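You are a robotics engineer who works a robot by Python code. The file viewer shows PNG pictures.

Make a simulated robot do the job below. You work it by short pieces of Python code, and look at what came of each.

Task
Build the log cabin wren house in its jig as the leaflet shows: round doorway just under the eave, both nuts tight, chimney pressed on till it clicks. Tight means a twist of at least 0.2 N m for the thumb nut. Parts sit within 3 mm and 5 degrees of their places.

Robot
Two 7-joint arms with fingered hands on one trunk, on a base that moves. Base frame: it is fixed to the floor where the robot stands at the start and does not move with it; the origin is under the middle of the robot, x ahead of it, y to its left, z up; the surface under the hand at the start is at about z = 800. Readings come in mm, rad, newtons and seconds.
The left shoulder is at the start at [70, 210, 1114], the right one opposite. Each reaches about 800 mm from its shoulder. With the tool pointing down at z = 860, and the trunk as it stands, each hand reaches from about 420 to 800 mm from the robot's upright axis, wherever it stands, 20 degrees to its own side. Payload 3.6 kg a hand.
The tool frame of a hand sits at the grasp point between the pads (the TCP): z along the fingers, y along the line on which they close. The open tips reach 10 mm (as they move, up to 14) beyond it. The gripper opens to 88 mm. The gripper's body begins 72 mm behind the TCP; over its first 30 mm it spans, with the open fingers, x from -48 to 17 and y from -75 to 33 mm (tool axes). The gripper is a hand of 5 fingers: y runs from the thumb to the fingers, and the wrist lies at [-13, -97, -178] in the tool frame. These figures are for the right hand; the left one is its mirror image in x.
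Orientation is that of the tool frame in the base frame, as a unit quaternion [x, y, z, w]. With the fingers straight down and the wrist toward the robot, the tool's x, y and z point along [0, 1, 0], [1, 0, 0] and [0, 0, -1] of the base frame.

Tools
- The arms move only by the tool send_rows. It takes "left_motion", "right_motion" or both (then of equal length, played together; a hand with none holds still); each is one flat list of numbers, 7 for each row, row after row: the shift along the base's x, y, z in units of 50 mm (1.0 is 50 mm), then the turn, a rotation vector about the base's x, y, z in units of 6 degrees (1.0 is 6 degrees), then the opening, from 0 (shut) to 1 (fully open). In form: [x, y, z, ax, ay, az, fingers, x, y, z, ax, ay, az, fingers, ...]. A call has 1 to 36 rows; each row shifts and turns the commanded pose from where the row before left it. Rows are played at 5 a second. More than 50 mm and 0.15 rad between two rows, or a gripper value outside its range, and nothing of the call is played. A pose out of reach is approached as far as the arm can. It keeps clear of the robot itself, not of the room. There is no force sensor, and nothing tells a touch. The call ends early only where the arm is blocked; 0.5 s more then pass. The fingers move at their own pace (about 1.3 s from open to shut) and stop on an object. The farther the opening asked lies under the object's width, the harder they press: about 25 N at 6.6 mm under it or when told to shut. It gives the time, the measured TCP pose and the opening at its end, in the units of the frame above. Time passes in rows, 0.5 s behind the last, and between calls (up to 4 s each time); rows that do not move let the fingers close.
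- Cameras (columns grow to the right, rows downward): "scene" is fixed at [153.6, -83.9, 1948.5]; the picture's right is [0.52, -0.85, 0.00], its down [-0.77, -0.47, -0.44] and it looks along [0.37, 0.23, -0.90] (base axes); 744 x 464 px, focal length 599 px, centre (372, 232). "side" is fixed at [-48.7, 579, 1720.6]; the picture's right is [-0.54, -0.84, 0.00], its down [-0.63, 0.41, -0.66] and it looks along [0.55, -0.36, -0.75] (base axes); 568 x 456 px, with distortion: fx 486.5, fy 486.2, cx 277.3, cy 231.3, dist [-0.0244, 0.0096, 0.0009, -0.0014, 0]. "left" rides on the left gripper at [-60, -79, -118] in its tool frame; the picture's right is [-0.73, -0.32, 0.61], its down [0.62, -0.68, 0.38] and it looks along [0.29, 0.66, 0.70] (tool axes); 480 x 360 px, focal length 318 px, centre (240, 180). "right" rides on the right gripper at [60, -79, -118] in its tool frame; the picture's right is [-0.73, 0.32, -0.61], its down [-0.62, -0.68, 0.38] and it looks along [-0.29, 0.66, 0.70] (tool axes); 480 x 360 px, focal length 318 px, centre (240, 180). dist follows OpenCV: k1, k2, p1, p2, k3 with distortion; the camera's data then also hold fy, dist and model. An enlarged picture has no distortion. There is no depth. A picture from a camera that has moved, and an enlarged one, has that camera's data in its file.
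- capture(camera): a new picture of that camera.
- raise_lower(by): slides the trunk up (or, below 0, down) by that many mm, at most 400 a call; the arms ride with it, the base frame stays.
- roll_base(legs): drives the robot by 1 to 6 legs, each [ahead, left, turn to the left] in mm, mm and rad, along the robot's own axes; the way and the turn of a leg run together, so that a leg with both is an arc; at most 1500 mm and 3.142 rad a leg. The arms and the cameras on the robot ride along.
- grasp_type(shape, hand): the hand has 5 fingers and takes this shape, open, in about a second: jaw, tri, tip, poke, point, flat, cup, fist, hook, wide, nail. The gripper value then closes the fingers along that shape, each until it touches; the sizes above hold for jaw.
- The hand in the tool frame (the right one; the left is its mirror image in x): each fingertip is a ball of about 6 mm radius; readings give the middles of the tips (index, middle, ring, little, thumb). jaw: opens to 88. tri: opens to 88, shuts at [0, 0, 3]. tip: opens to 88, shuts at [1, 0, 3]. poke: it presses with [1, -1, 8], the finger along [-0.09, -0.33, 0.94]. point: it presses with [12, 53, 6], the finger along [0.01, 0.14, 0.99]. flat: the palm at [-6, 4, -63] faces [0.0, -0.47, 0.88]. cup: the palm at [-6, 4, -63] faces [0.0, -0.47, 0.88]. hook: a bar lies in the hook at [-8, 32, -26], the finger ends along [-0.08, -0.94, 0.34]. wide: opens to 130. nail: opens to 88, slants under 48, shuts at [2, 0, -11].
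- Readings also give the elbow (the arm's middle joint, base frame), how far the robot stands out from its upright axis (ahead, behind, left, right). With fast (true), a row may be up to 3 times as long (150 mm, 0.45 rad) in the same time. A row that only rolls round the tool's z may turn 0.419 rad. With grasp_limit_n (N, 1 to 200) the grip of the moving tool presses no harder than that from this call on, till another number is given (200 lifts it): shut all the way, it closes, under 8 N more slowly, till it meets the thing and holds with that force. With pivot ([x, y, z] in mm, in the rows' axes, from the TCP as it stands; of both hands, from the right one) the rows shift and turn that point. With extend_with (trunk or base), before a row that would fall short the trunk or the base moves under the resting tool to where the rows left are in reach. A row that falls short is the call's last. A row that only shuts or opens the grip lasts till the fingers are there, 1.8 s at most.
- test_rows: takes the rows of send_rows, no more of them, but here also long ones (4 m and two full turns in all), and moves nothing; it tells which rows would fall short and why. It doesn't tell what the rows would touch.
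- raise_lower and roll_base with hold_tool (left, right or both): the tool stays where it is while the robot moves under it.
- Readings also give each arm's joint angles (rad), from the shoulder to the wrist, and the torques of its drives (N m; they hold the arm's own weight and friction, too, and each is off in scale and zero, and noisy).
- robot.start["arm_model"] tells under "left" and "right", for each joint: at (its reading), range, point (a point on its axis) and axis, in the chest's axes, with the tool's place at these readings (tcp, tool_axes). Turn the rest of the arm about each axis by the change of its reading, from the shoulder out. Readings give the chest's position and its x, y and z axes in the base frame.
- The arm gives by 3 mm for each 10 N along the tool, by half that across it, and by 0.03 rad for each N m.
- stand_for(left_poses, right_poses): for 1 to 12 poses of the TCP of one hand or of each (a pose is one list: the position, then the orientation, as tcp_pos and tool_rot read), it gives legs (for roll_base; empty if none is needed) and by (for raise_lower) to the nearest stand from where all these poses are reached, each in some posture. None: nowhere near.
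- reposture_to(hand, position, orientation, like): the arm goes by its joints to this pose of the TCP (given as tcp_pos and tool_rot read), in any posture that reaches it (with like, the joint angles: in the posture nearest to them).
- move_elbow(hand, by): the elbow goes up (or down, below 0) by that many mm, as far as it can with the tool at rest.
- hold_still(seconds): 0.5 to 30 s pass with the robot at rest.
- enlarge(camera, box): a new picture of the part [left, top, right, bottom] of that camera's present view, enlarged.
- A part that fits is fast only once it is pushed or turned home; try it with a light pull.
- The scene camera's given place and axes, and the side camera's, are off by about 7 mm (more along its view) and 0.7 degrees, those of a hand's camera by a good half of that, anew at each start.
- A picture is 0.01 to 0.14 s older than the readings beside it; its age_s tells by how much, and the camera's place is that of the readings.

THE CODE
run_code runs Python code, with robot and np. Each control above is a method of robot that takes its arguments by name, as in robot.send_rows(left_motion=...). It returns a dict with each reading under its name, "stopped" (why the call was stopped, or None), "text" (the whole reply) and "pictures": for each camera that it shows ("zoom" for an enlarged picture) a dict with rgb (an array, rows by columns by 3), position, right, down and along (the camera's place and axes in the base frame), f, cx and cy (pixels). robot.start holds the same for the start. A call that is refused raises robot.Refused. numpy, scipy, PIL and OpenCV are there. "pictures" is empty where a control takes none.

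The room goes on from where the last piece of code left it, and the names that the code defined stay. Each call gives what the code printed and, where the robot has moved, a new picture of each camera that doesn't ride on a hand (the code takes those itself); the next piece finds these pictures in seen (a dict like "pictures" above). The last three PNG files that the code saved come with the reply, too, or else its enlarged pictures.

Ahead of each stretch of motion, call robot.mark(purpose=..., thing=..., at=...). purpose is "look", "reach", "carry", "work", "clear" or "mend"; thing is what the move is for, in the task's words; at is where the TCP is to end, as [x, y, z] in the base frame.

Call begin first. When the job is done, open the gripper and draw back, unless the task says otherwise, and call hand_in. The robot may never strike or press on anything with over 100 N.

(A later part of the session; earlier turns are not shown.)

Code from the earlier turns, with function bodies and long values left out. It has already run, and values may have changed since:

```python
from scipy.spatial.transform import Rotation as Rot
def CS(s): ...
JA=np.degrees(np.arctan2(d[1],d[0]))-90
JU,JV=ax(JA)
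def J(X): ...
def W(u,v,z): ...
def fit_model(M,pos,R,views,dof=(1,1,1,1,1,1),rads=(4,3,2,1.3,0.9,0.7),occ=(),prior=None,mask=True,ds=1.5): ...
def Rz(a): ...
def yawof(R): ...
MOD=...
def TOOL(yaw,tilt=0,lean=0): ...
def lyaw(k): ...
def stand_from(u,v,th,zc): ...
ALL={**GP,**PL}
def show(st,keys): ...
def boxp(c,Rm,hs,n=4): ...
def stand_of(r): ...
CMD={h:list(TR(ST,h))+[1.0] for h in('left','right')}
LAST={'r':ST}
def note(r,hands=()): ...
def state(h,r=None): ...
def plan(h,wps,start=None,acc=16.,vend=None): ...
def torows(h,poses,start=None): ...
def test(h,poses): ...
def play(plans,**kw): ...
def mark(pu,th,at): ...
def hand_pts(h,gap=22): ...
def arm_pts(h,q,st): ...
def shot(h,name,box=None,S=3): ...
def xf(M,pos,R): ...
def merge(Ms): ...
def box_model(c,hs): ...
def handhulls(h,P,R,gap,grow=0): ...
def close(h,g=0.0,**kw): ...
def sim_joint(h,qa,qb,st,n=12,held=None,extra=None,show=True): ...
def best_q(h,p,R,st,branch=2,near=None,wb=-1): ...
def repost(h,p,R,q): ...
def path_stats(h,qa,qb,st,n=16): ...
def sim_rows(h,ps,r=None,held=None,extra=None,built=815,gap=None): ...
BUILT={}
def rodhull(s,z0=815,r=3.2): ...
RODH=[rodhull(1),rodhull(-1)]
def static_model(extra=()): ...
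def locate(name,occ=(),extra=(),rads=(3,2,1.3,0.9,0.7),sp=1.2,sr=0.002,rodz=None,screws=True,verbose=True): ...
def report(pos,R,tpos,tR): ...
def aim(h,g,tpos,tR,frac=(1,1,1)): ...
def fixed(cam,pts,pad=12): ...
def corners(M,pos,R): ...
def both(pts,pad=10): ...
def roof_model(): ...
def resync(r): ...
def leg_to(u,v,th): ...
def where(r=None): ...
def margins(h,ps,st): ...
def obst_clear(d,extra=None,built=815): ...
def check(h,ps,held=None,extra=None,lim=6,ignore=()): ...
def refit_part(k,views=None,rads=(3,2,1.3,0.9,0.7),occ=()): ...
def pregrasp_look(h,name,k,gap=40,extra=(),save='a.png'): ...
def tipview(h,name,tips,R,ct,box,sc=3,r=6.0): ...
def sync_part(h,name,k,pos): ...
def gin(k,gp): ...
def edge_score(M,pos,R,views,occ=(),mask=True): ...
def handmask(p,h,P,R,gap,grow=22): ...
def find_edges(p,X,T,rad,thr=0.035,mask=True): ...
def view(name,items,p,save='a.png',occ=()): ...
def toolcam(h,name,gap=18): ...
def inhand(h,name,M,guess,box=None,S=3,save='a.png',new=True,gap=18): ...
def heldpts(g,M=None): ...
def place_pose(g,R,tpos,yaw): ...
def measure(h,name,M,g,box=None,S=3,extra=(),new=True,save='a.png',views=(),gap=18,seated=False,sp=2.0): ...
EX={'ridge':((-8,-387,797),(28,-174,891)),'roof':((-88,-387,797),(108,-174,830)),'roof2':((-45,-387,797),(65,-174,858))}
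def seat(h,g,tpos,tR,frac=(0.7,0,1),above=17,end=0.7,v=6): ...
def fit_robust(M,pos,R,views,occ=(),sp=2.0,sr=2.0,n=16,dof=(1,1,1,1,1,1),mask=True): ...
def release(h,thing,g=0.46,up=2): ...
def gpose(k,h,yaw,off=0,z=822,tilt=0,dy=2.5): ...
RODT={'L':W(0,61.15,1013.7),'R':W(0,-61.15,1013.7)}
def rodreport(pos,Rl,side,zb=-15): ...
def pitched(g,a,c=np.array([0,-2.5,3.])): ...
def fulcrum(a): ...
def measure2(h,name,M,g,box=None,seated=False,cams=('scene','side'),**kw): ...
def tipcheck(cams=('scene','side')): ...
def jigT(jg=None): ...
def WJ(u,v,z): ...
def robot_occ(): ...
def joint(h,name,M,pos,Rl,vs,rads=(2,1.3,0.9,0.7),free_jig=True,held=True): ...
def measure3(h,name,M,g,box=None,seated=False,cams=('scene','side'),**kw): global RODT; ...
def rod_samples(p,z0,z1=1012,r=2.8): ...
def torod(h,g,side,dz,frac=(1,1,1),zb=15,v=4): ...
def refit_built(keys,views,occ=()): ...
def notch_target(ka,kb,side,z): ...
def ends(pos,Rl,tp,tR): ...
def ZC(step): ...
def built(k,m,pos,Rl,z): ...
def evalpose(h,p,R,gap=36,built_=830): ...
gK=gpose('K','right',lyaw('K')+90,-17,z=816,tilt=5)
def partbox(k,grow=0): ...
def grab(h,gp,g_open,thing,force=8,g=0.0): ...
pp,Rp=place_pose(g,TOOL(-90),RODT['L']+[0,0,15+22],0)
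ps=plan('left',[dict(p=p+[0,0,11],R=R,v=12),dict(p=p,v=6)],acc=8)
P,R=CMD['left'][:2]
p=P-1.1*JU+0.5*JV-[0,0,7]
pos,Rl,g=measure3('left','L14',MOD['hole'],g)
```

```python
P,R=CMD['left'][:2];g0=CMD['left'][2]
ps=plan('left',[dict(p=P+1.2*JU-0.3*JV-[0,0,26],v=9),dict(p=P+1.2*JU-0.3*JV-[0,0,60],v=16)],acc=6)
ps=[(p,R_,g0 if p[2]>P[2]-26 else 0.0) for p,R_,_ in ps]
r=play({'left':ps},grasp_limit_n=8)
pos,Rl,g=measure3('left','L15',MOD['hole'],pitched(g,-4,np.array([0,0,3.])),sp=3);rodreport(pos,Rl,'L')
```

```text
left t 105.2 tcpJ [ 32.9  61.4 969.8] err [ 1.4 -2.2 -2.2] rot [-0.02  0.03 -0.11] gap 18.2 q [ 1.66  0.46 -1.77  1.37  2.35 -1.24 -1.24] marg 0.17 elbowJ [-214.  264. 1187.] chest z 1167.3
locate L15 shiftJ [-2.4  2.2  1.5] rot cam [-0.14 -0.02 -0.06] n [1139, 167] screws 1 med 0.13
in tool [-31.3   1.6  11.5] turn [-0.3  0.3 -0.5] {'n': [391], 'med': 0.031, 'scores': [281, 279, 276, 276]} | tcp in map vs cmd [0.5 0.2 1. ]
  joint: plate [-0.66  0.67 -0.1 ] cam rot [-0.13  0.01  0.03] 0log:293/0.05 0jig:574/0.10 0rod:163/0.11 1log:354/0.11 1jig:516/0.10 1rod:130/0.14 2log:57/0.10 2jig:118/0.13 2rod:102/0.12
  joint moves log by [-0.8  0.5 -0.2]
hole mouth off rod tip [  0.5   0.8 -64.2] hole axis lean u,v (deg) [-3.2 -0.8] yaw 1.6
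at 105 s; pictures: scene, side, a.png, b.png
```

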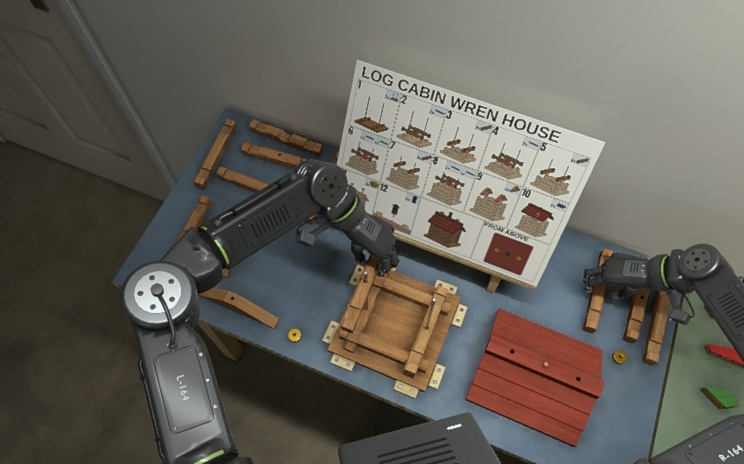

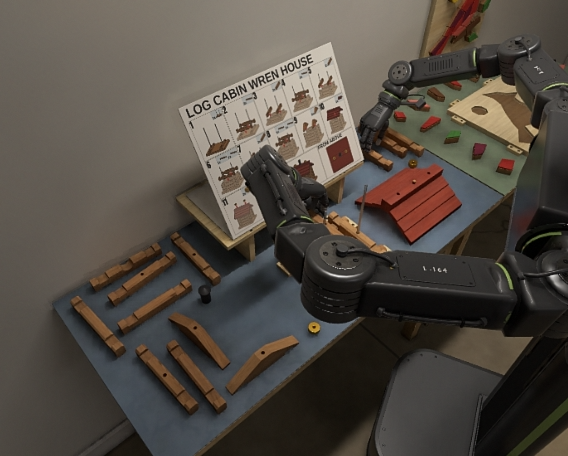

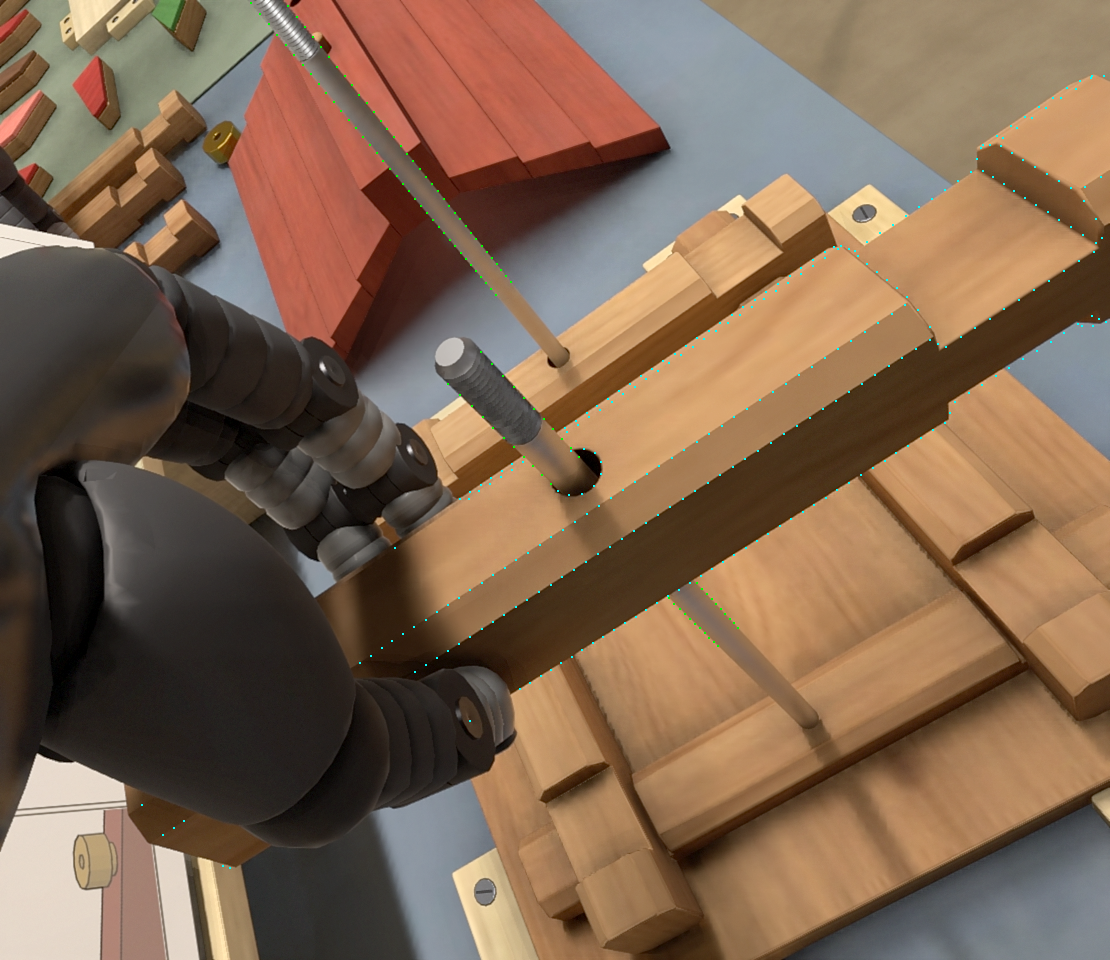

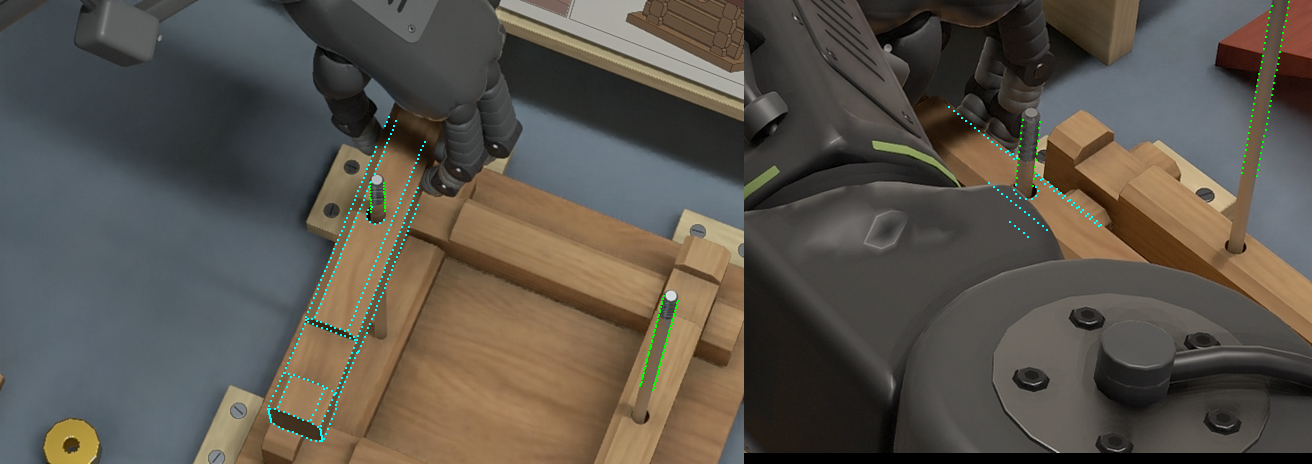

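```python
print(list(ALL.keys()))
for k,v in ALL.items(): print(k,v[0],J(v[1][0]).round(0))
```

```text
['A', 'B', 'C', 'D', 'E', 'F', 'G', 'H', 'I', 'G1', 'G2', 'J', 'K', 'M', 'L', 'N', 'Mr', 'Lr', 'Ar', 'frontL', 'frontR', 'backL', 'backR', 'sideL', 'sideLhi', 'sideR', 'sideRhi', 'sideLR', 'sideLRhi', 'backR8', 'backL8', 'frontRhi', 'frontLhi', 'frontLB', 'backRtop', 'backLtop']
A left [222. 522. 822.]
B left [310. 418. 822.]
C left [252. 412. 822.]
D left [170. 412. 822.]
E left [257. 257. 822.]
F left [ 42. 476. 822.]
G left [-23. 427. 822.]
H left [ 63. 232. 822.]
I left [-30. 258. 822.]
G1 left [ 70. 377. 822.]
G2 left [-88. 331. 822.]
J right [ 210. -294.  822.]
K right [ 208. -350.  822.]
M right [ 191. -474.  822.]
L right [ 264. -430.  822.]
N right [  15. -452.  822.]
Mr right [ 191. -474.  822.]
Lr right [ 200. -430.  822.]
Ar left [222. 522. 822.]
frontL left [-61.  -0. 840.]
frontR right [-61. -20. 840.]
backL left [ 61. -13. 840.]
backR right [ 61.  13. 840.]
sideL left [ 32.  61. 855.]
sideLhi left [  32.   61. 1050.]
sideR right [ 32. -61. 855.]
sideRhi right [  32.  -61. 1050.]
sideLR left [ 32. -61. 915.]
sideLRhi left [  32.  -61. 1050.]
backR8 right [ 61.  13. 840.]
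backL8 left [ 61. -13. 900.]
frontRhi right [-61. -20. 900.]
frontLhi left [-61.  20. 900.]
frontLB left [-61.  25. 900.]
backRtop right [  61.   13. 1050.]
backLtop left [  61.  -13. 1050.]
at 105 s; pictures: none, as the robot has not moved
```

```python
h='left'
p,R=torod(h,g,'L',ZC(3)+18-15-1013.7,frac=(0.5,0.5,1))
print(J(CMD[h][0]).round(1),J(p).round(1))
ps=plan(h,[dict(p=p,R=R,v=18)],acc=8)
if check(h,ps,lim=-99):
    mark('carry','drilled side log',p)
    r=play({h:ps})
    pos,Rl,g=measure3(h,'L16',MOD['hole'],g,seated=True)
    rodreport(pos,Rl,'L')
    refit_built(['H','J'],[CS('L16')],occ=xf(MOD['hole'],pos,Rl)['H'])
    tp,tR=notch_target('H','J',JV,ZC(3));print(J(tp),yawof(tR)-JA)
    ends(pos,Rl,tp,tR)
```

```text
[ 31.4  64.5 973.3] [ 31.6  62.9 870.3]
8 rows; every row is in reach ; near {'rodL': (16, 'palm')} margin 0.18
left t 107.3 tcpJ [ 32.7  59.  867.1] err [ 1.1 -3.9 -3.2] rot [-0.06  0.06  0.17] gap 17.6 q [ 1.46  0.39 -1.83  1.24  2.3  -1.17 -1.39] marg 0.24 elbowJ [-200.  248. 1130.] chest z 1169.3
locate L16 shiftJ [-1.7  1.1  1.7] rot cam [-0.07  0.13  0.04] n [1051, 90] screws 1 med 0.13
in tool [-30.1   0.8  10.9] turn [-0.3 -1.   0.8] {'n': [389], 'med': 0.027, 'scores': [270, 269, 269, 269]} | tcp in map vs cmd [-0.7 -1.8 -1.5]
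  joint: plate [-0.69  0.69 -0.11] cam rot [-0.04  0.17  0.08] 0log:289/0.03 0jig:520/0.09 0rod:90/0.09 1log:342/0.11 1jig:551/0.10 1rod:188/0.15 2jig:150/0.12 2rod:60/0.08
  joint moves log by [-0.9  0.7 -0.1]
hole mouth off rod tip [  -0.8   -0.3 -167.2] hole axis lean u,v (deg) [-0.7 -0.1] yaw -0.9
   H lies at [ 61.4  -0.8 829.1] yaw -0.24 {'n': [117], 'med': 0.074}
   J lies at [-61.4  -0.5 829.1] yaw 0.25 {'n': [373], 'med': 0.129}
[ -0.566  61.143 844.4  ] -0.26562980477686793
   notch ends | J[61. 61.]: along -0.9 across -0.4 up 17.9 | J[-62.  61.]: along -0.8 across 1.1 up 16.4 | roll 0.1
at 107 s; pictures: scene, side, a.png, b.png
```

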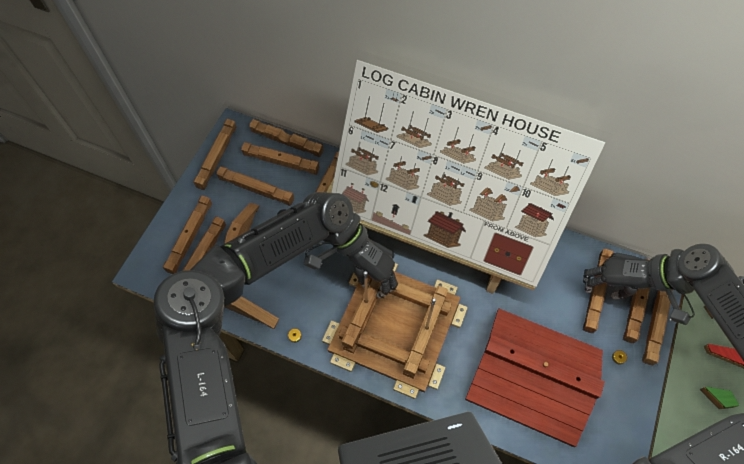

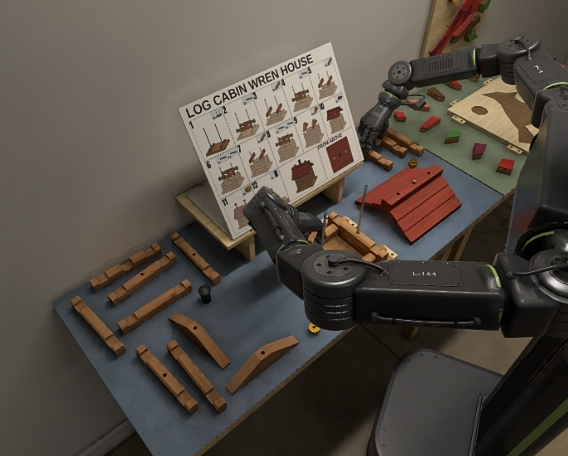

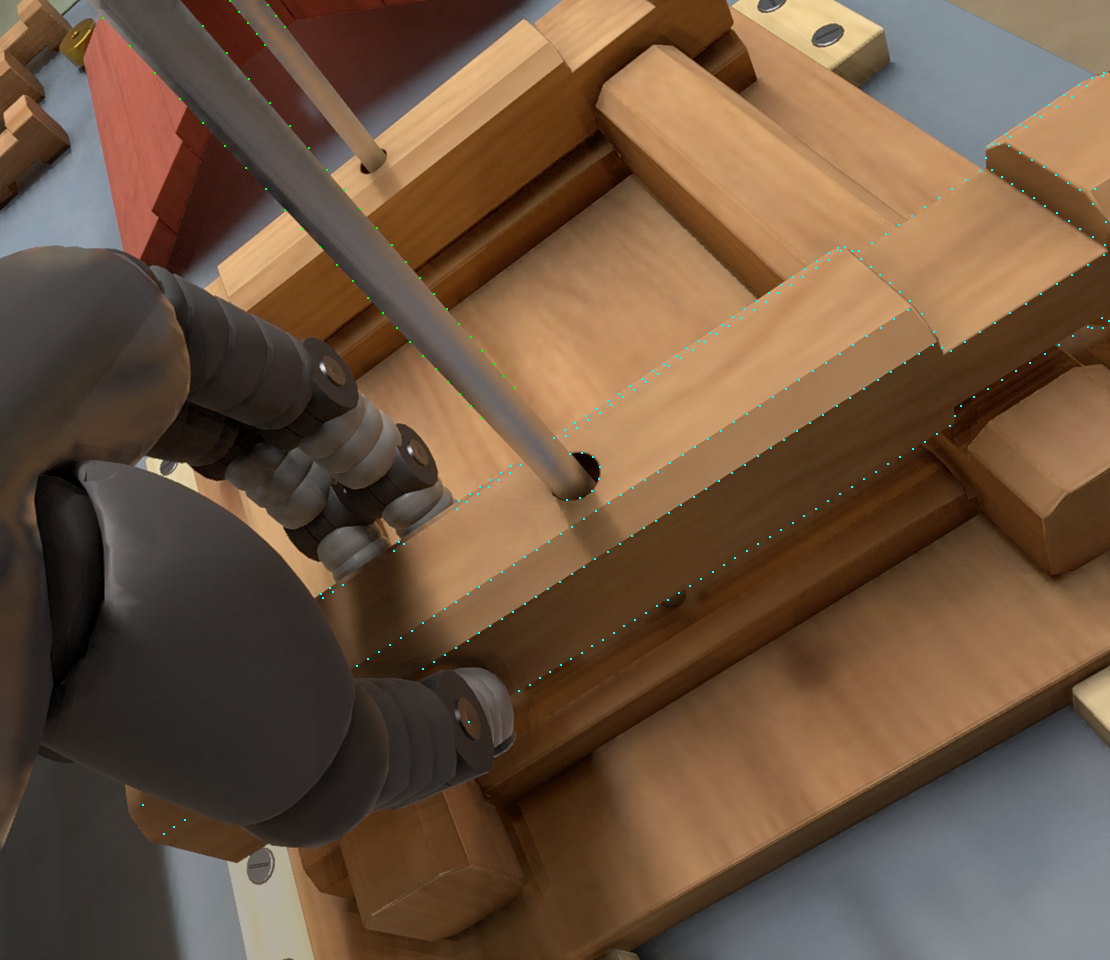

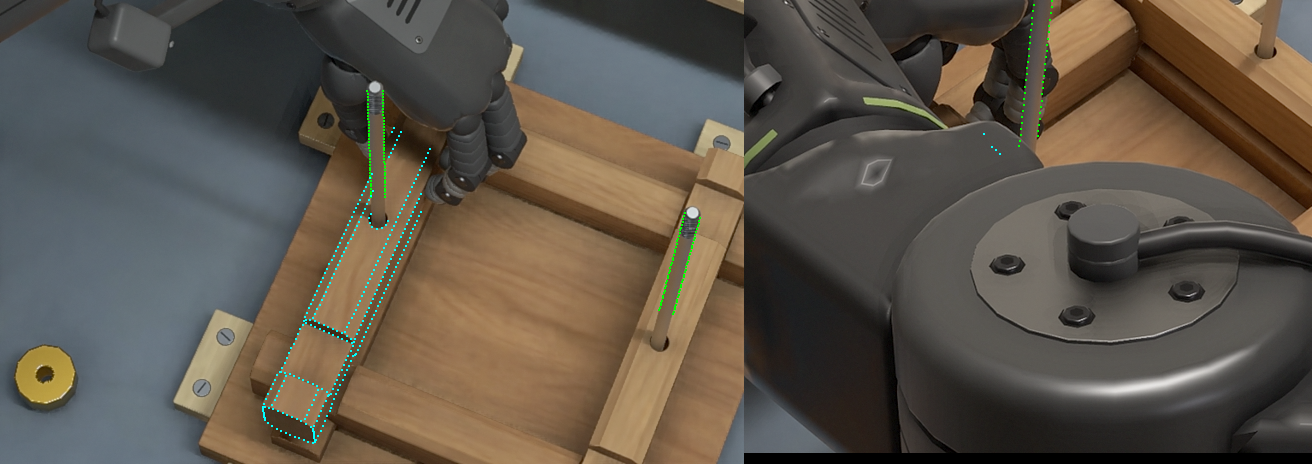

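```python
p,R=aim(h,g,tp+[0,0,10],tR,frac=(0.5,0.7,1))
print((Rz(JA).T@(p-CMD[h][0])).round(1))
ps=plan(h,[dict(p=p,R=R,v=4)],acc=5)
mark('carry','drilled side log',p-[0,0,10])
r=play({h:ps})
pos,Rl,g=measure3(h,'L17',MOD['hole'],g,seated=True,cams=('scene',))
ends(pos,Rl,tp,tR)
```

```text
[ 1.   0.  -7.4]
left t 108.3 tcpJ [ 32.9  58.7 860.6] err [ 1.5 -3.1 -0.9] rot [-0.15  0.18 -0.04] gap 17.7 q [ 1.45  0.38 -1.83  1.21  2.3  -1.18 -1.4 ] marg 0.24 elbowJ [-201.  242. 1126.] chest z 1169.3
locate L17 shiftJ [-0.4  2.1  2.6] rot cam [-0.14  0.06 -0.08] n [1047, 86] screws 0 med 0.12
in tool [-31.2   1.4  11.9] turn [-0.3  2.1 -0.5] {'n': [395], 'med': 0.028, 'scores': [287, 286, 286, 286]} | tcp in map vs cmd [ 1.  -0.5  0.6]
  joint: plate [-0.62  0.72 -0.15] cam rot [-0.06  0.1  -0.01] 0log:296/0.03 0jig:520/0.08 0rod:84/0.07 1log:342/0.10 1jig:553/0.09 1rod:191/0.15
  joint moves log by [-0.7  0.7 -0.2]
   notch ends | J[61. 61.]: along 0.1 across 0.2 up 11.9 | J[-62.  61.]: along 0.1 across -0.8 up 7.5 | roll -0.1
at 108 s; pictures: scene, side, a.png, b.png
```

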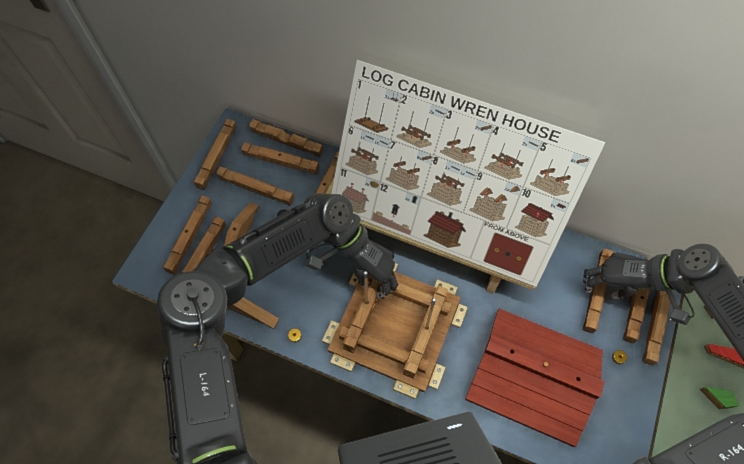

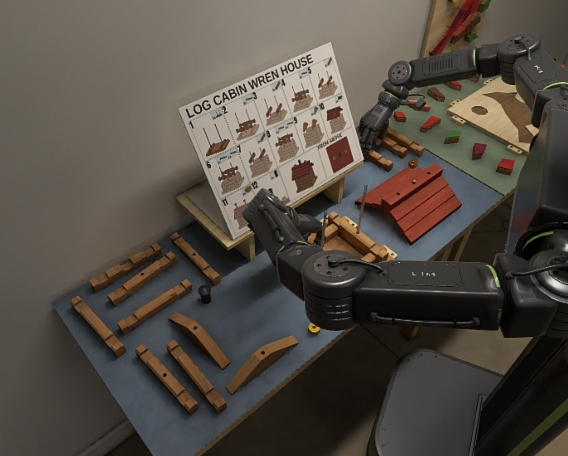

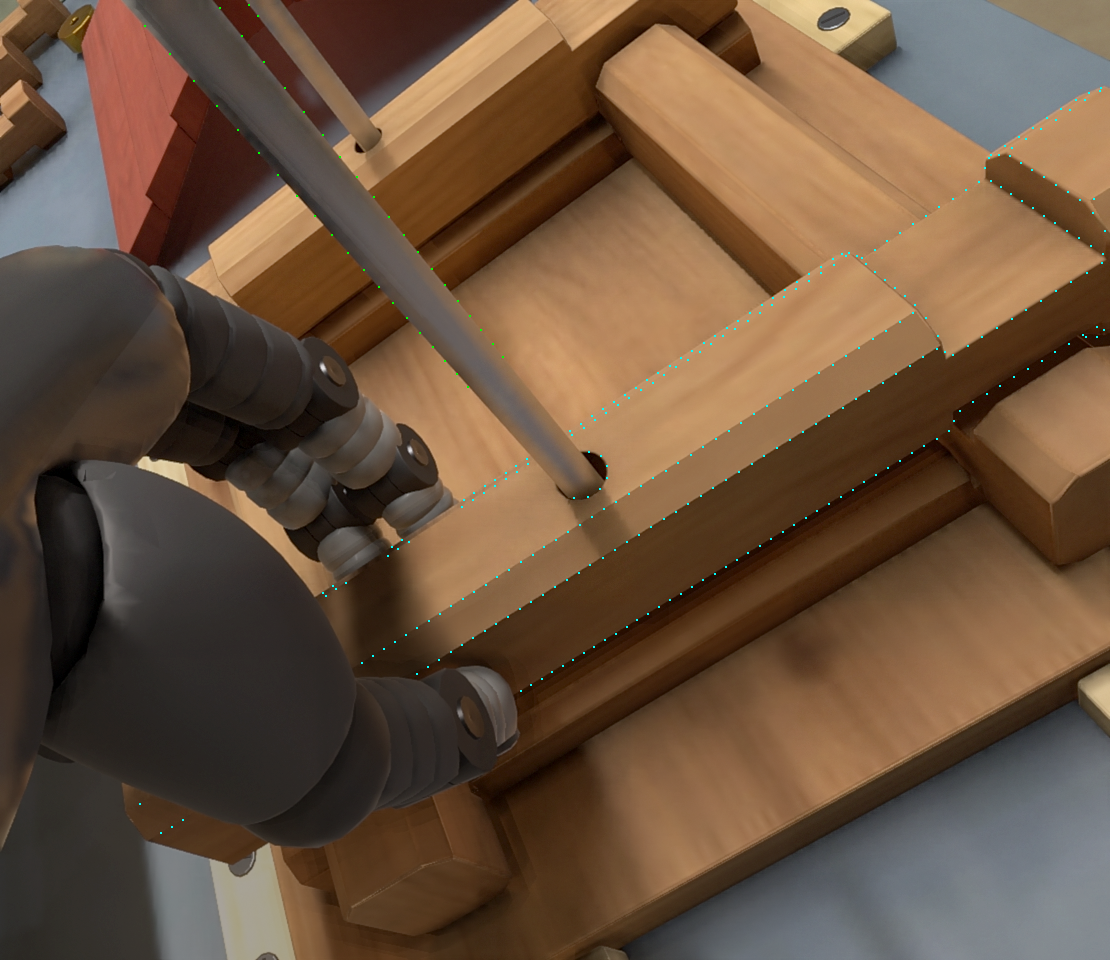

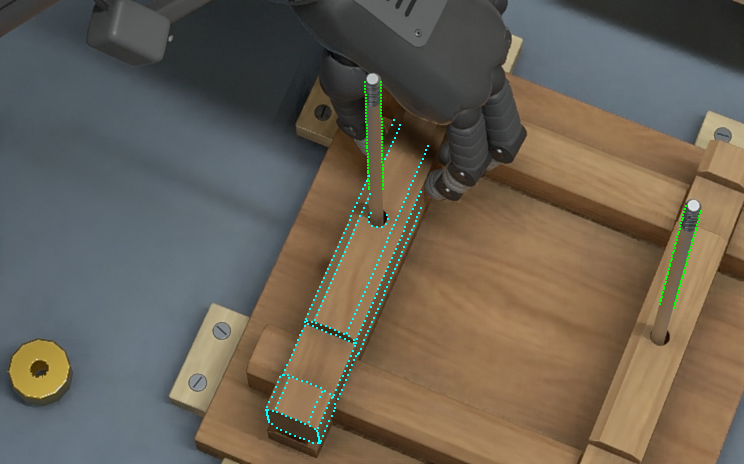

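```python
p,R=aim(h,g,tp+[0,0,1.5],tR,frac=(0,0,0.7))
print((Rz(JA).T@(p-CMD[h][0])).round(1))
ps=plan(h,[dict(p=p,R=R,v=3)],acc=4)
r=play({h:ps})
pos,Rl,g=measure3(h,'L18',MOD['hole'],g,seated=True,cams=('scene',))
ends(pos,Rl,tp,tR)
```

```text
[ 0.2  0.1 -8.2]
left t 109.3 tcpJ [ 33.6  57.4 852.5] err [ 1.4 -4.9 -1.3] rot [-0.16  0.06  0.3 ] gap 17.6 q [ 1.43  0.37 -1.83  1.2   2.3  -1.17 -1.41] marg 0.24 elbowJ [-196.  245. 1119.] chest z 1169.3
locate L18 shiftJ [-1.1  1.8  2.2] rot cam [-0.2   0.   -0.07] n [994, 78] screws 0 med 0.12
in tool [-31.    0.8  11.2] turn [ 0.1 -0.7 -0. ] {'n': [375], 'med': 0.022, 'scores': [274, 273, 273, 273]} | tcp in map vs cmd [-0.3 -1.7 -0. ]
  joint: plate [-0.63  0.71 -0.16] cam rot [-0.09  0.01 -0.  ] 0log:282/0.05 0jig:491/0.09 0rod:78/0.05 1log:336/0.13 1jig:540/0.10 1rod:200/0.15
  joint moves log by [-0.8  0.5 -0.5]
   notch ends | J[61. 61.]: along -0.1 across -0.3 up 3.0 | J[-62.  61.]: along -0.1 across -0.3 up 0.5 | roll 0.0
at 109 s; pictures: scene, side, a.png, b.png
```

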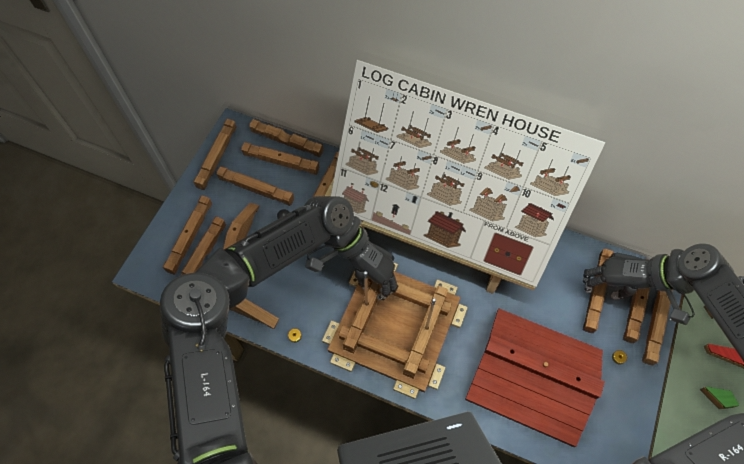

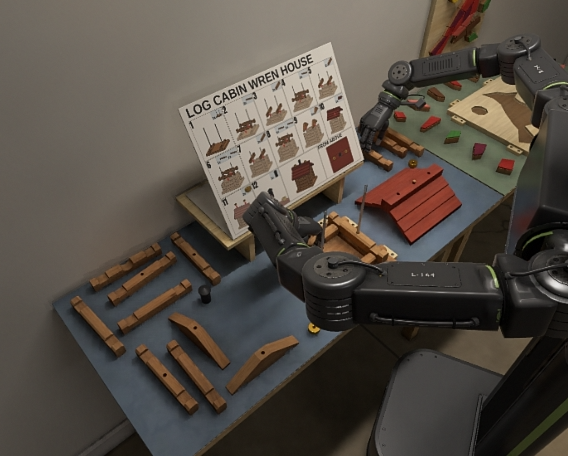

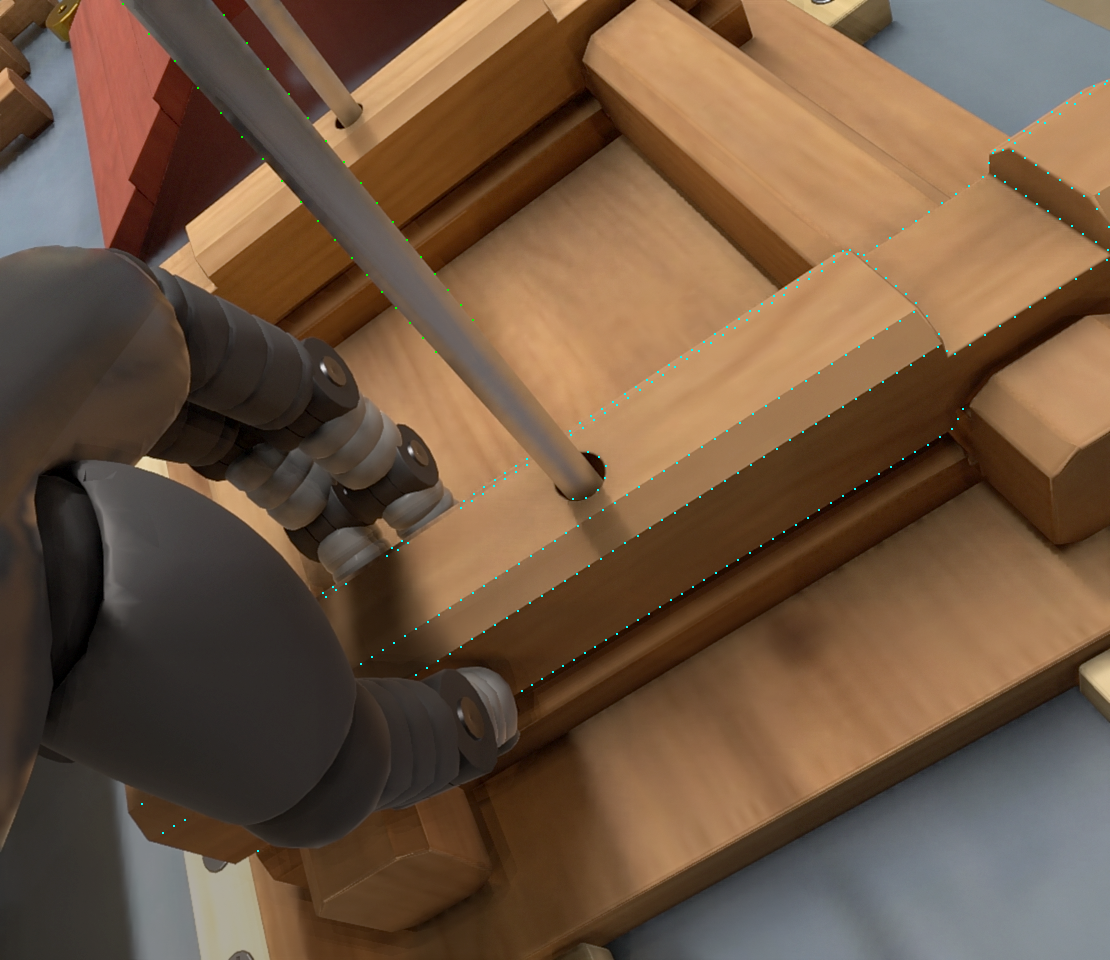

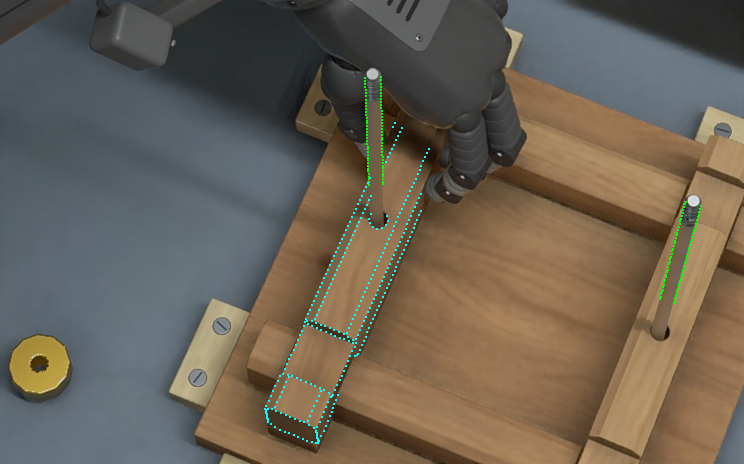

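```python
r=release(h,'drilled side log',g=0.44)
built('I','hole',pos,Rl,ZC(3))
M_,a_,B_=BUILT['I'];Rj,tj=jigT()
vs=[fixed('scene',corners(M_,Rj@a_+tj,Rj@B_),8)]
shot('left','L19',[110,40,480,360]);p2=locate('L19',occ=[e-[0,0,0,1.0] for e in xf(M_,Rj@a_+tj,Rj@B_)['H']],sp=2.5,rads=(5,4,3,2,1.3,0.9,0.7))
pos,Rl,info=fit_model(M_,Rj@a_+tj,Rj@B_,[p2],rads=(2,1.3,0.9,0.7),occ=RODH);ends(pos,Rl,tp,tR);print(info)
keys=['A','B','C','D','E','F','G','G1','frontL','backL','sideL','sideLhi','sideLR','sideLRhi','backL8','frontLhi','backLtop']
for st in [(-400,275,-31,1150),(-440,220,-28,1170),(-469,168,-25,1195)]: show(st,keys)
```

```text
left t 111.1 tcpJ [ 33.6  57.4 852.3] err [ 2.1 -4.1 -1.3] rot [-0.16  0.06  0.3 ] gap 37.9 q [ 1.43  0.37 -1.83  1.2   2.3  -1.17 -1.41] marg 0.24 elbowJ [-196.  245. 1119.] chest z 1169.3
locate L19 shiftJ [-1.2  2.   1.5] rot cam [-0.16 -0.02 -0.06] n [1124, 78] screws 0 med 0.13
   notch ends | J[61. 61.]: along 0.4 across -1.1 up -0.3 | J[-62.  61.]: along 0.4 across -0.9 up 0.5 | roll 0.1
{'n': [466], 'med': 0.05}
[-400, 275, -31, 1150] A:0.38(j6,75-170) B:0.65(j6,-20-170) C:0.45(j6,55-165) D:0.38(j6,59-165) E:0.60(j6,50-125) F:0.44(j4,70-170) G:0.18(j4,65-170) G1:0.41(j4,59-160) frontL:0.14(j6,130-145) backL:0.22(j3,119-145) sideL:0.63(j4,45-135) sideLhi:0.59(j4,70-140) sideLR:0.69(j3,45-145) sideLRhi:0.64(j3,65-145) backL8:0.18(j6,130-155) frontLhi:0.17(j6,135-155) backLtop:0.25(j3,135-165)
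[-440, 220, -28, 1170] A:0.13(j6,95-125) B:0.85(j6,-20-130) C:0.66(j6,-20-165) D:0.61(j6,35-170) E:0.40(j6,50-125) F:0.53(j3,70-170) G:0.44(j4,70-165) G1:0.66(j4,59-170) frontL:0.19(j6,125-150) backL:0.24(j3,110-145) sideL:0.70(j4,45-130) sideLhi:0.61(j4,70-135) sideLR:0.72(j6,45-140) sideLRhi:0.64(j6,65-140) backL8:0.19(j6,125-150) frontLhi:0.22(j6,130-160) backLtop:0.24(j6,130-160)
[-469, 168, -25, 1195] A:far B:0.83(j4,-20-140) C:0.80(j3,-20-130) D:0.76(j6,-20-165) E:far F:0.39(j1,75-170) G:0.53(j3,75-170) G1:0.64(j5,59-170) frontL:0.16(j6,125-140) backL:0.27(j3,100-140) sideL:0.77(j6,40-130) sideLhi:0.59(j3,65-130) sideLR:0.75(j3,40-140) sideLRhi:0.63(j3,59-140) backL8:0.20(j6,119-145) frontLhi:0.19(j6,125-150) backLtop:0.27(j6,119-150)
at 111 s; pictures: scene, side, 815_zoom.png, 816_zoom.png, 817_zoom.png
```

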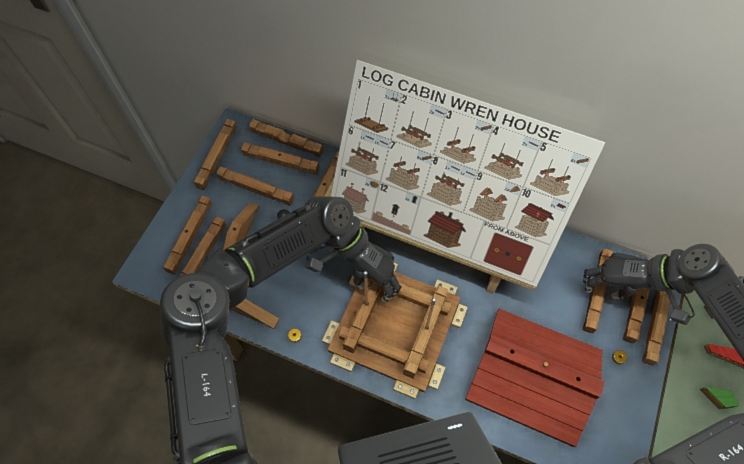

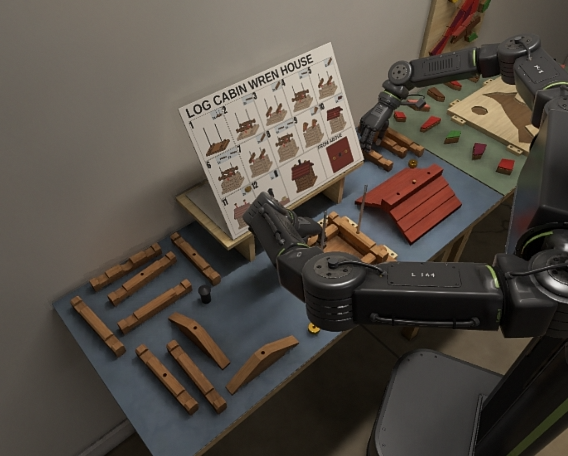

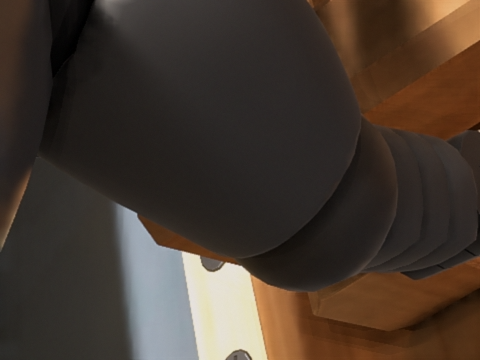

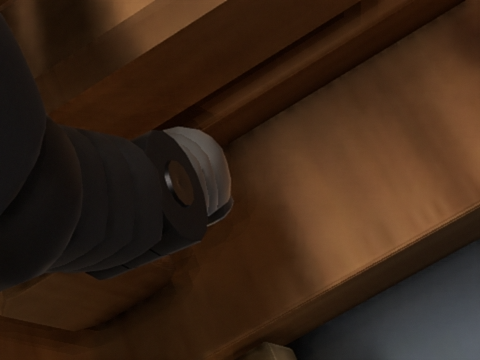

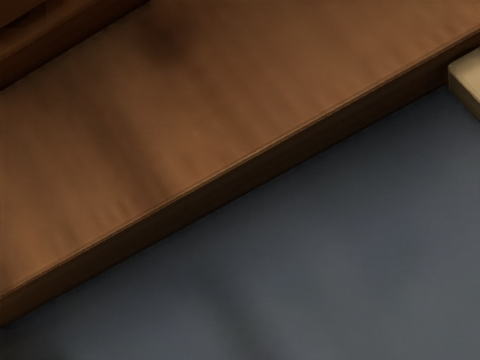

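```python
posK,RK=pregrasp_look('right','R26','K')
SL=(-425,235,-28,1169);show(SL,keys)
def standT(st): return Rz(st[2]),np.array([st[0],st[1],0.])
def carry_pose(p,R,stfrom,stto):
    Ra,ta=standT(stfrom);Rb,tb=standT(stto);return Rb@Ra.T@(p-ta)+tb,Rb@Ra.T@R
gF=gpose('F','left',lyaw('F')-90,31,z=818)
print(J(gF[0]),lyaw('F'))
pp,RR=carry_pose(gF[0]+[0,0,150],gF[1],stand_from(*SL),stand_of(LAST['r']))
print(J(pp),yawof(RR)-JA)
P,R=CMD['left'][:2]
psL=plan('left',[dict(p=P+[0,0,45]+3*JU,b=20,v=20),dict(p=W(30,150,975),b=50),dict(p=pp,R=RR)])
print(check('left',psL,extra=EX))
```

```text
K seen off map by [-2.6 -3.2  1.2] yaw -0.14 {'n': [521], 'med': 0.102} cam in tool [  57.8  -84.6 -119. ]
[-425, 235, -28, 1169] A:0.25(j6,80-125) B:0.79(j3,-20-130) C:0.61(j6,-20-170) D:0.53(j3,40-170) E:0.48(j6,50-125) F:0.55(j3,70-170) G:0.36(j4,70-160) G1:0.59(j4,59-170) frontL:0.18(j6,130-150) backL:0.25(j3,110-145) sideL:0.68(j4,40-130) sideLhi:0.60(j4,70-135) sideLR:0.72(j6,45-145) sideLRhi:0.64(j6,65-145) backL8:0.19(j3,125-150) frontLhi:0.21(j2,130-160) backLtop:0.27(j3,130-160)
[ 41.539 473.877 818.   ] 4.0088751137659
[-307.888  337.281  968.   ] 57.323902062308946
16 rows; every row is in reach ; near {'rodL': (16, 'fing')} margin 0.03
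True
at 111 s; pictures: scene, side, a.png
```

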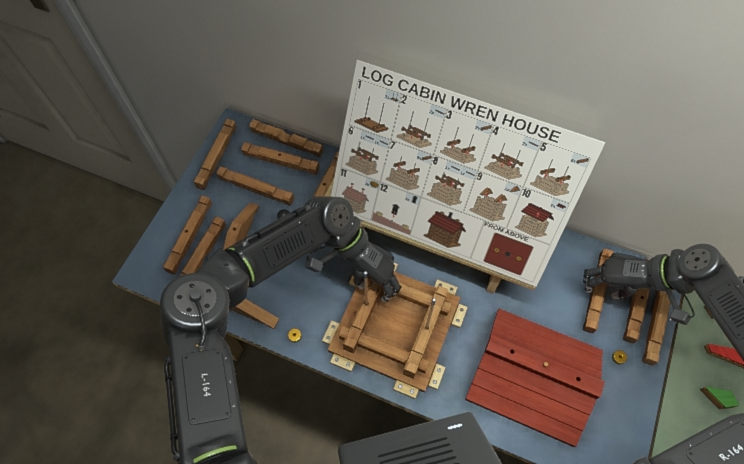

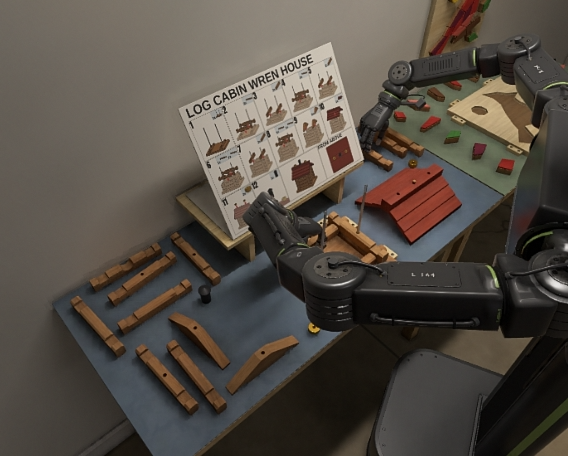

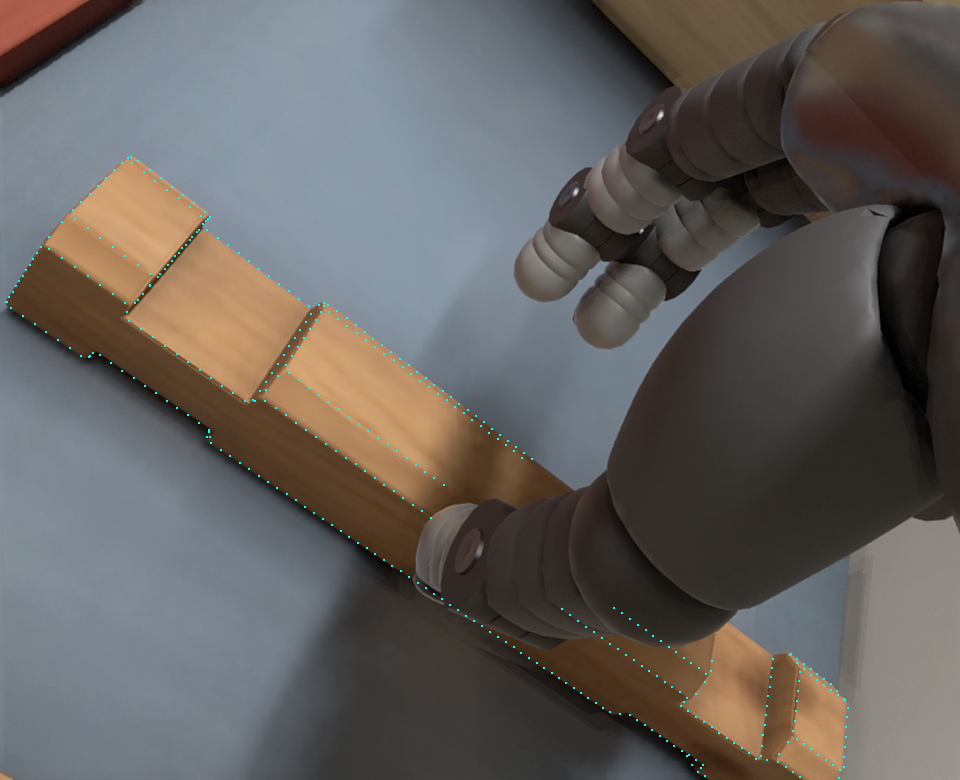

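```python
st=stand_of(LAST['r'])
print(margins('left',psL,st))
psL=plan('left',[dict(p=P+[0,0,45]+3*JU,b=20,v=20),dict(p=W(30,160,975),b=50),dict(p=W(-100,300,975),R=TOOL(-60),b=120),dict(p=pp,R=RR)])
print(margins('left',psL,st))
print(check('left',psL,extra=EX))
print(np.degrees(Rot.from_matrix(TOOL(0).T@RR).as_rotvec()))
```

```text
0.29/110/j6 0.27/110/j6 0.25/118/j5 0.24/118/j6 0.14/118/j6 0.09/125/j5 0.20/118/j6 0.27/118/j5 0.32/110/j3 0.31/102/j6 0.25/95/j6 0.17/88/j6 0.08/80/j6 0.13/170/j1 0.09/170/j1 0.07/170/j1
0.29/110/j6 0.27/110/j6 0.25/118/j5 0.22/118/j6 0.13/118/j6 0.08/125/j6 0.15/118/j6 0.25/118/j6 0.28/110/j6 0.30/102/j6 0.25/95/j6 0.18/88/j6 0.09/80/j6 0.15/170/j1 0.09/170/j1 0.07/170/j1
16 rows; every row is in reach ; near {'rodL': (16, 'fing')} margin 0.0
True
[ 0.     0.    32.676]
at 111 s; pictures: scene, side
```

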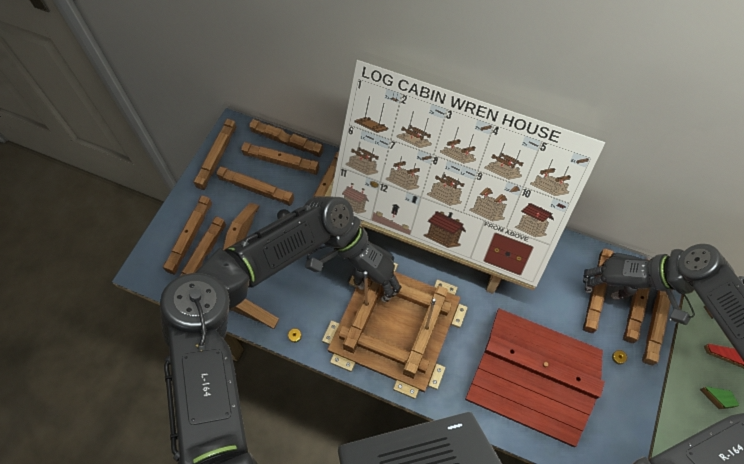

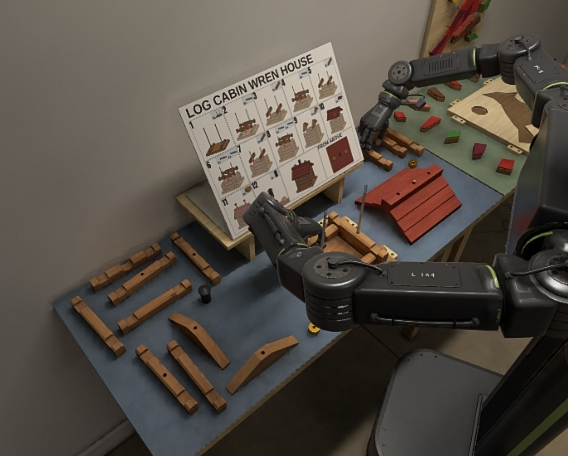

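```python
where()
for (u,v,z,yw) in [(-300,337,920,-33),(-260,350,920,-40),(-220,350,920,-45),(-180,350,920,-50),(-220,380,930,-40),(-150,330,930,-50),(-250,400,930,-33)]:
    q=carry_pose(W(u,v,z),TOOL(yw),st,stand_from(*SL))
    print((u,v,z,yw),margins('left',[(W(u,v,z),TOOL(yw),0)],st),'-> at left stand',J(q[0]).round(0))
```

```text
base J [-397. -180.    0.] 25.3 chest z 1169.3 [628.0, 267.0, 369.0, 581.0]
(-300, 337, 920, -33) 0.20/170/j1 -> at left stand [ 46. 467. 920.]
(-260, 350, 920, -40) 0.16/88/j1 -> at left stand [ 80. 443. 920.]
(-220, 350, 920, -45) 0.20/95/j1 -> at left stand [104. 411. 920.]
(-180, 350, 920, -50) 0.33/102/j6 -> at left stand [128. 379. 920.]
(-220, 380, 930, -40) 0.18/88/j6 -> at left stand [128. 429. 930.]
(-150, 330, 930, -50) 0.37/102/j6 -> at left stand [130. 343. 930.]
(-250, 400, 930, -33) 0.20/88/j6 -> at left stand [126. 465. 930.]
at 111 s; pictures: none, as the robot has not moved
```

```python
P,R=CMD['left'][:2]
pp,RR=W(-200,350,925),TOOL(-48)
psL=plan('left',[dict(p=P+[0,0,45]+3*JU,b=20,v=20),dict(p=W(28,165,945),b=50),dict(p=pp,R=RR)])
print(margins('left',psL,st))
if check('left',psL,extra=EX):
    mark('clear','drilled side log',pp);r=play({'left':psL})
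    h='right';sync_part(h,'R26','K',posK)
    r=grab(h,gK,0.45,'plain log')
    g=gin('K',gK);print(g)
```

```text
0.29/110/j6 0.27/110/j6 0.25/118/j5 0.23/118/j6 0.14/118/j6 0.11/125/j5 0.19/118/j6 0.28/118/j6 0.29/110/j6 0.30/110/j3 0.31/102/j6 0.26/102/j3 0.25/95/j6 0.26/95/j6
14 rows; every row is in reach ; near {'rodL': (15, 'fing')} margin 0.03
left t 115.2 tcpJ [-198.2  346.   924.1] err [ 1.8 -4.  -0.9] rot [-0.14  0.08 -0.06] gap 37.9 q [ 1.63  1.56 -1.84  1.76  2.17 -1.11 -1.28] marg 0.30 elbowJ [-525.  327. 1160.] chest z 1166.9
tcp in map vs cmd [ 1.4  0.  -0.2]
right t 117.7 tcpJ [ 203.6 -350.4  821. ] err [-0.7 -2.3  5. ] rot [-0.04  0.22  0.1 ] gap 15.6 q [ 1.35  1.26 -1.87  1.29  2.53 -0.93 -1.66] marg 0.34 elbowJ [ -20. -550. 1128.] chest z 1164.3
[[8.5, 12.8, 3.1], [-6.4, 13.8, 3.4], [-20.7, -6.2, -48.9], [-30.9, -6.5, -54.3], [-0.5, -16.0, 1.8]]
(array([-17.   ,  -2.83 ,   3.768]), array([[-1.   ,  0.   ,  0.   ],
       [ 0.   ,  0.996,  0.087],
       [ 0.   ,  0.087, -0.996]]))
at 118 s; pictures: scene, side
```

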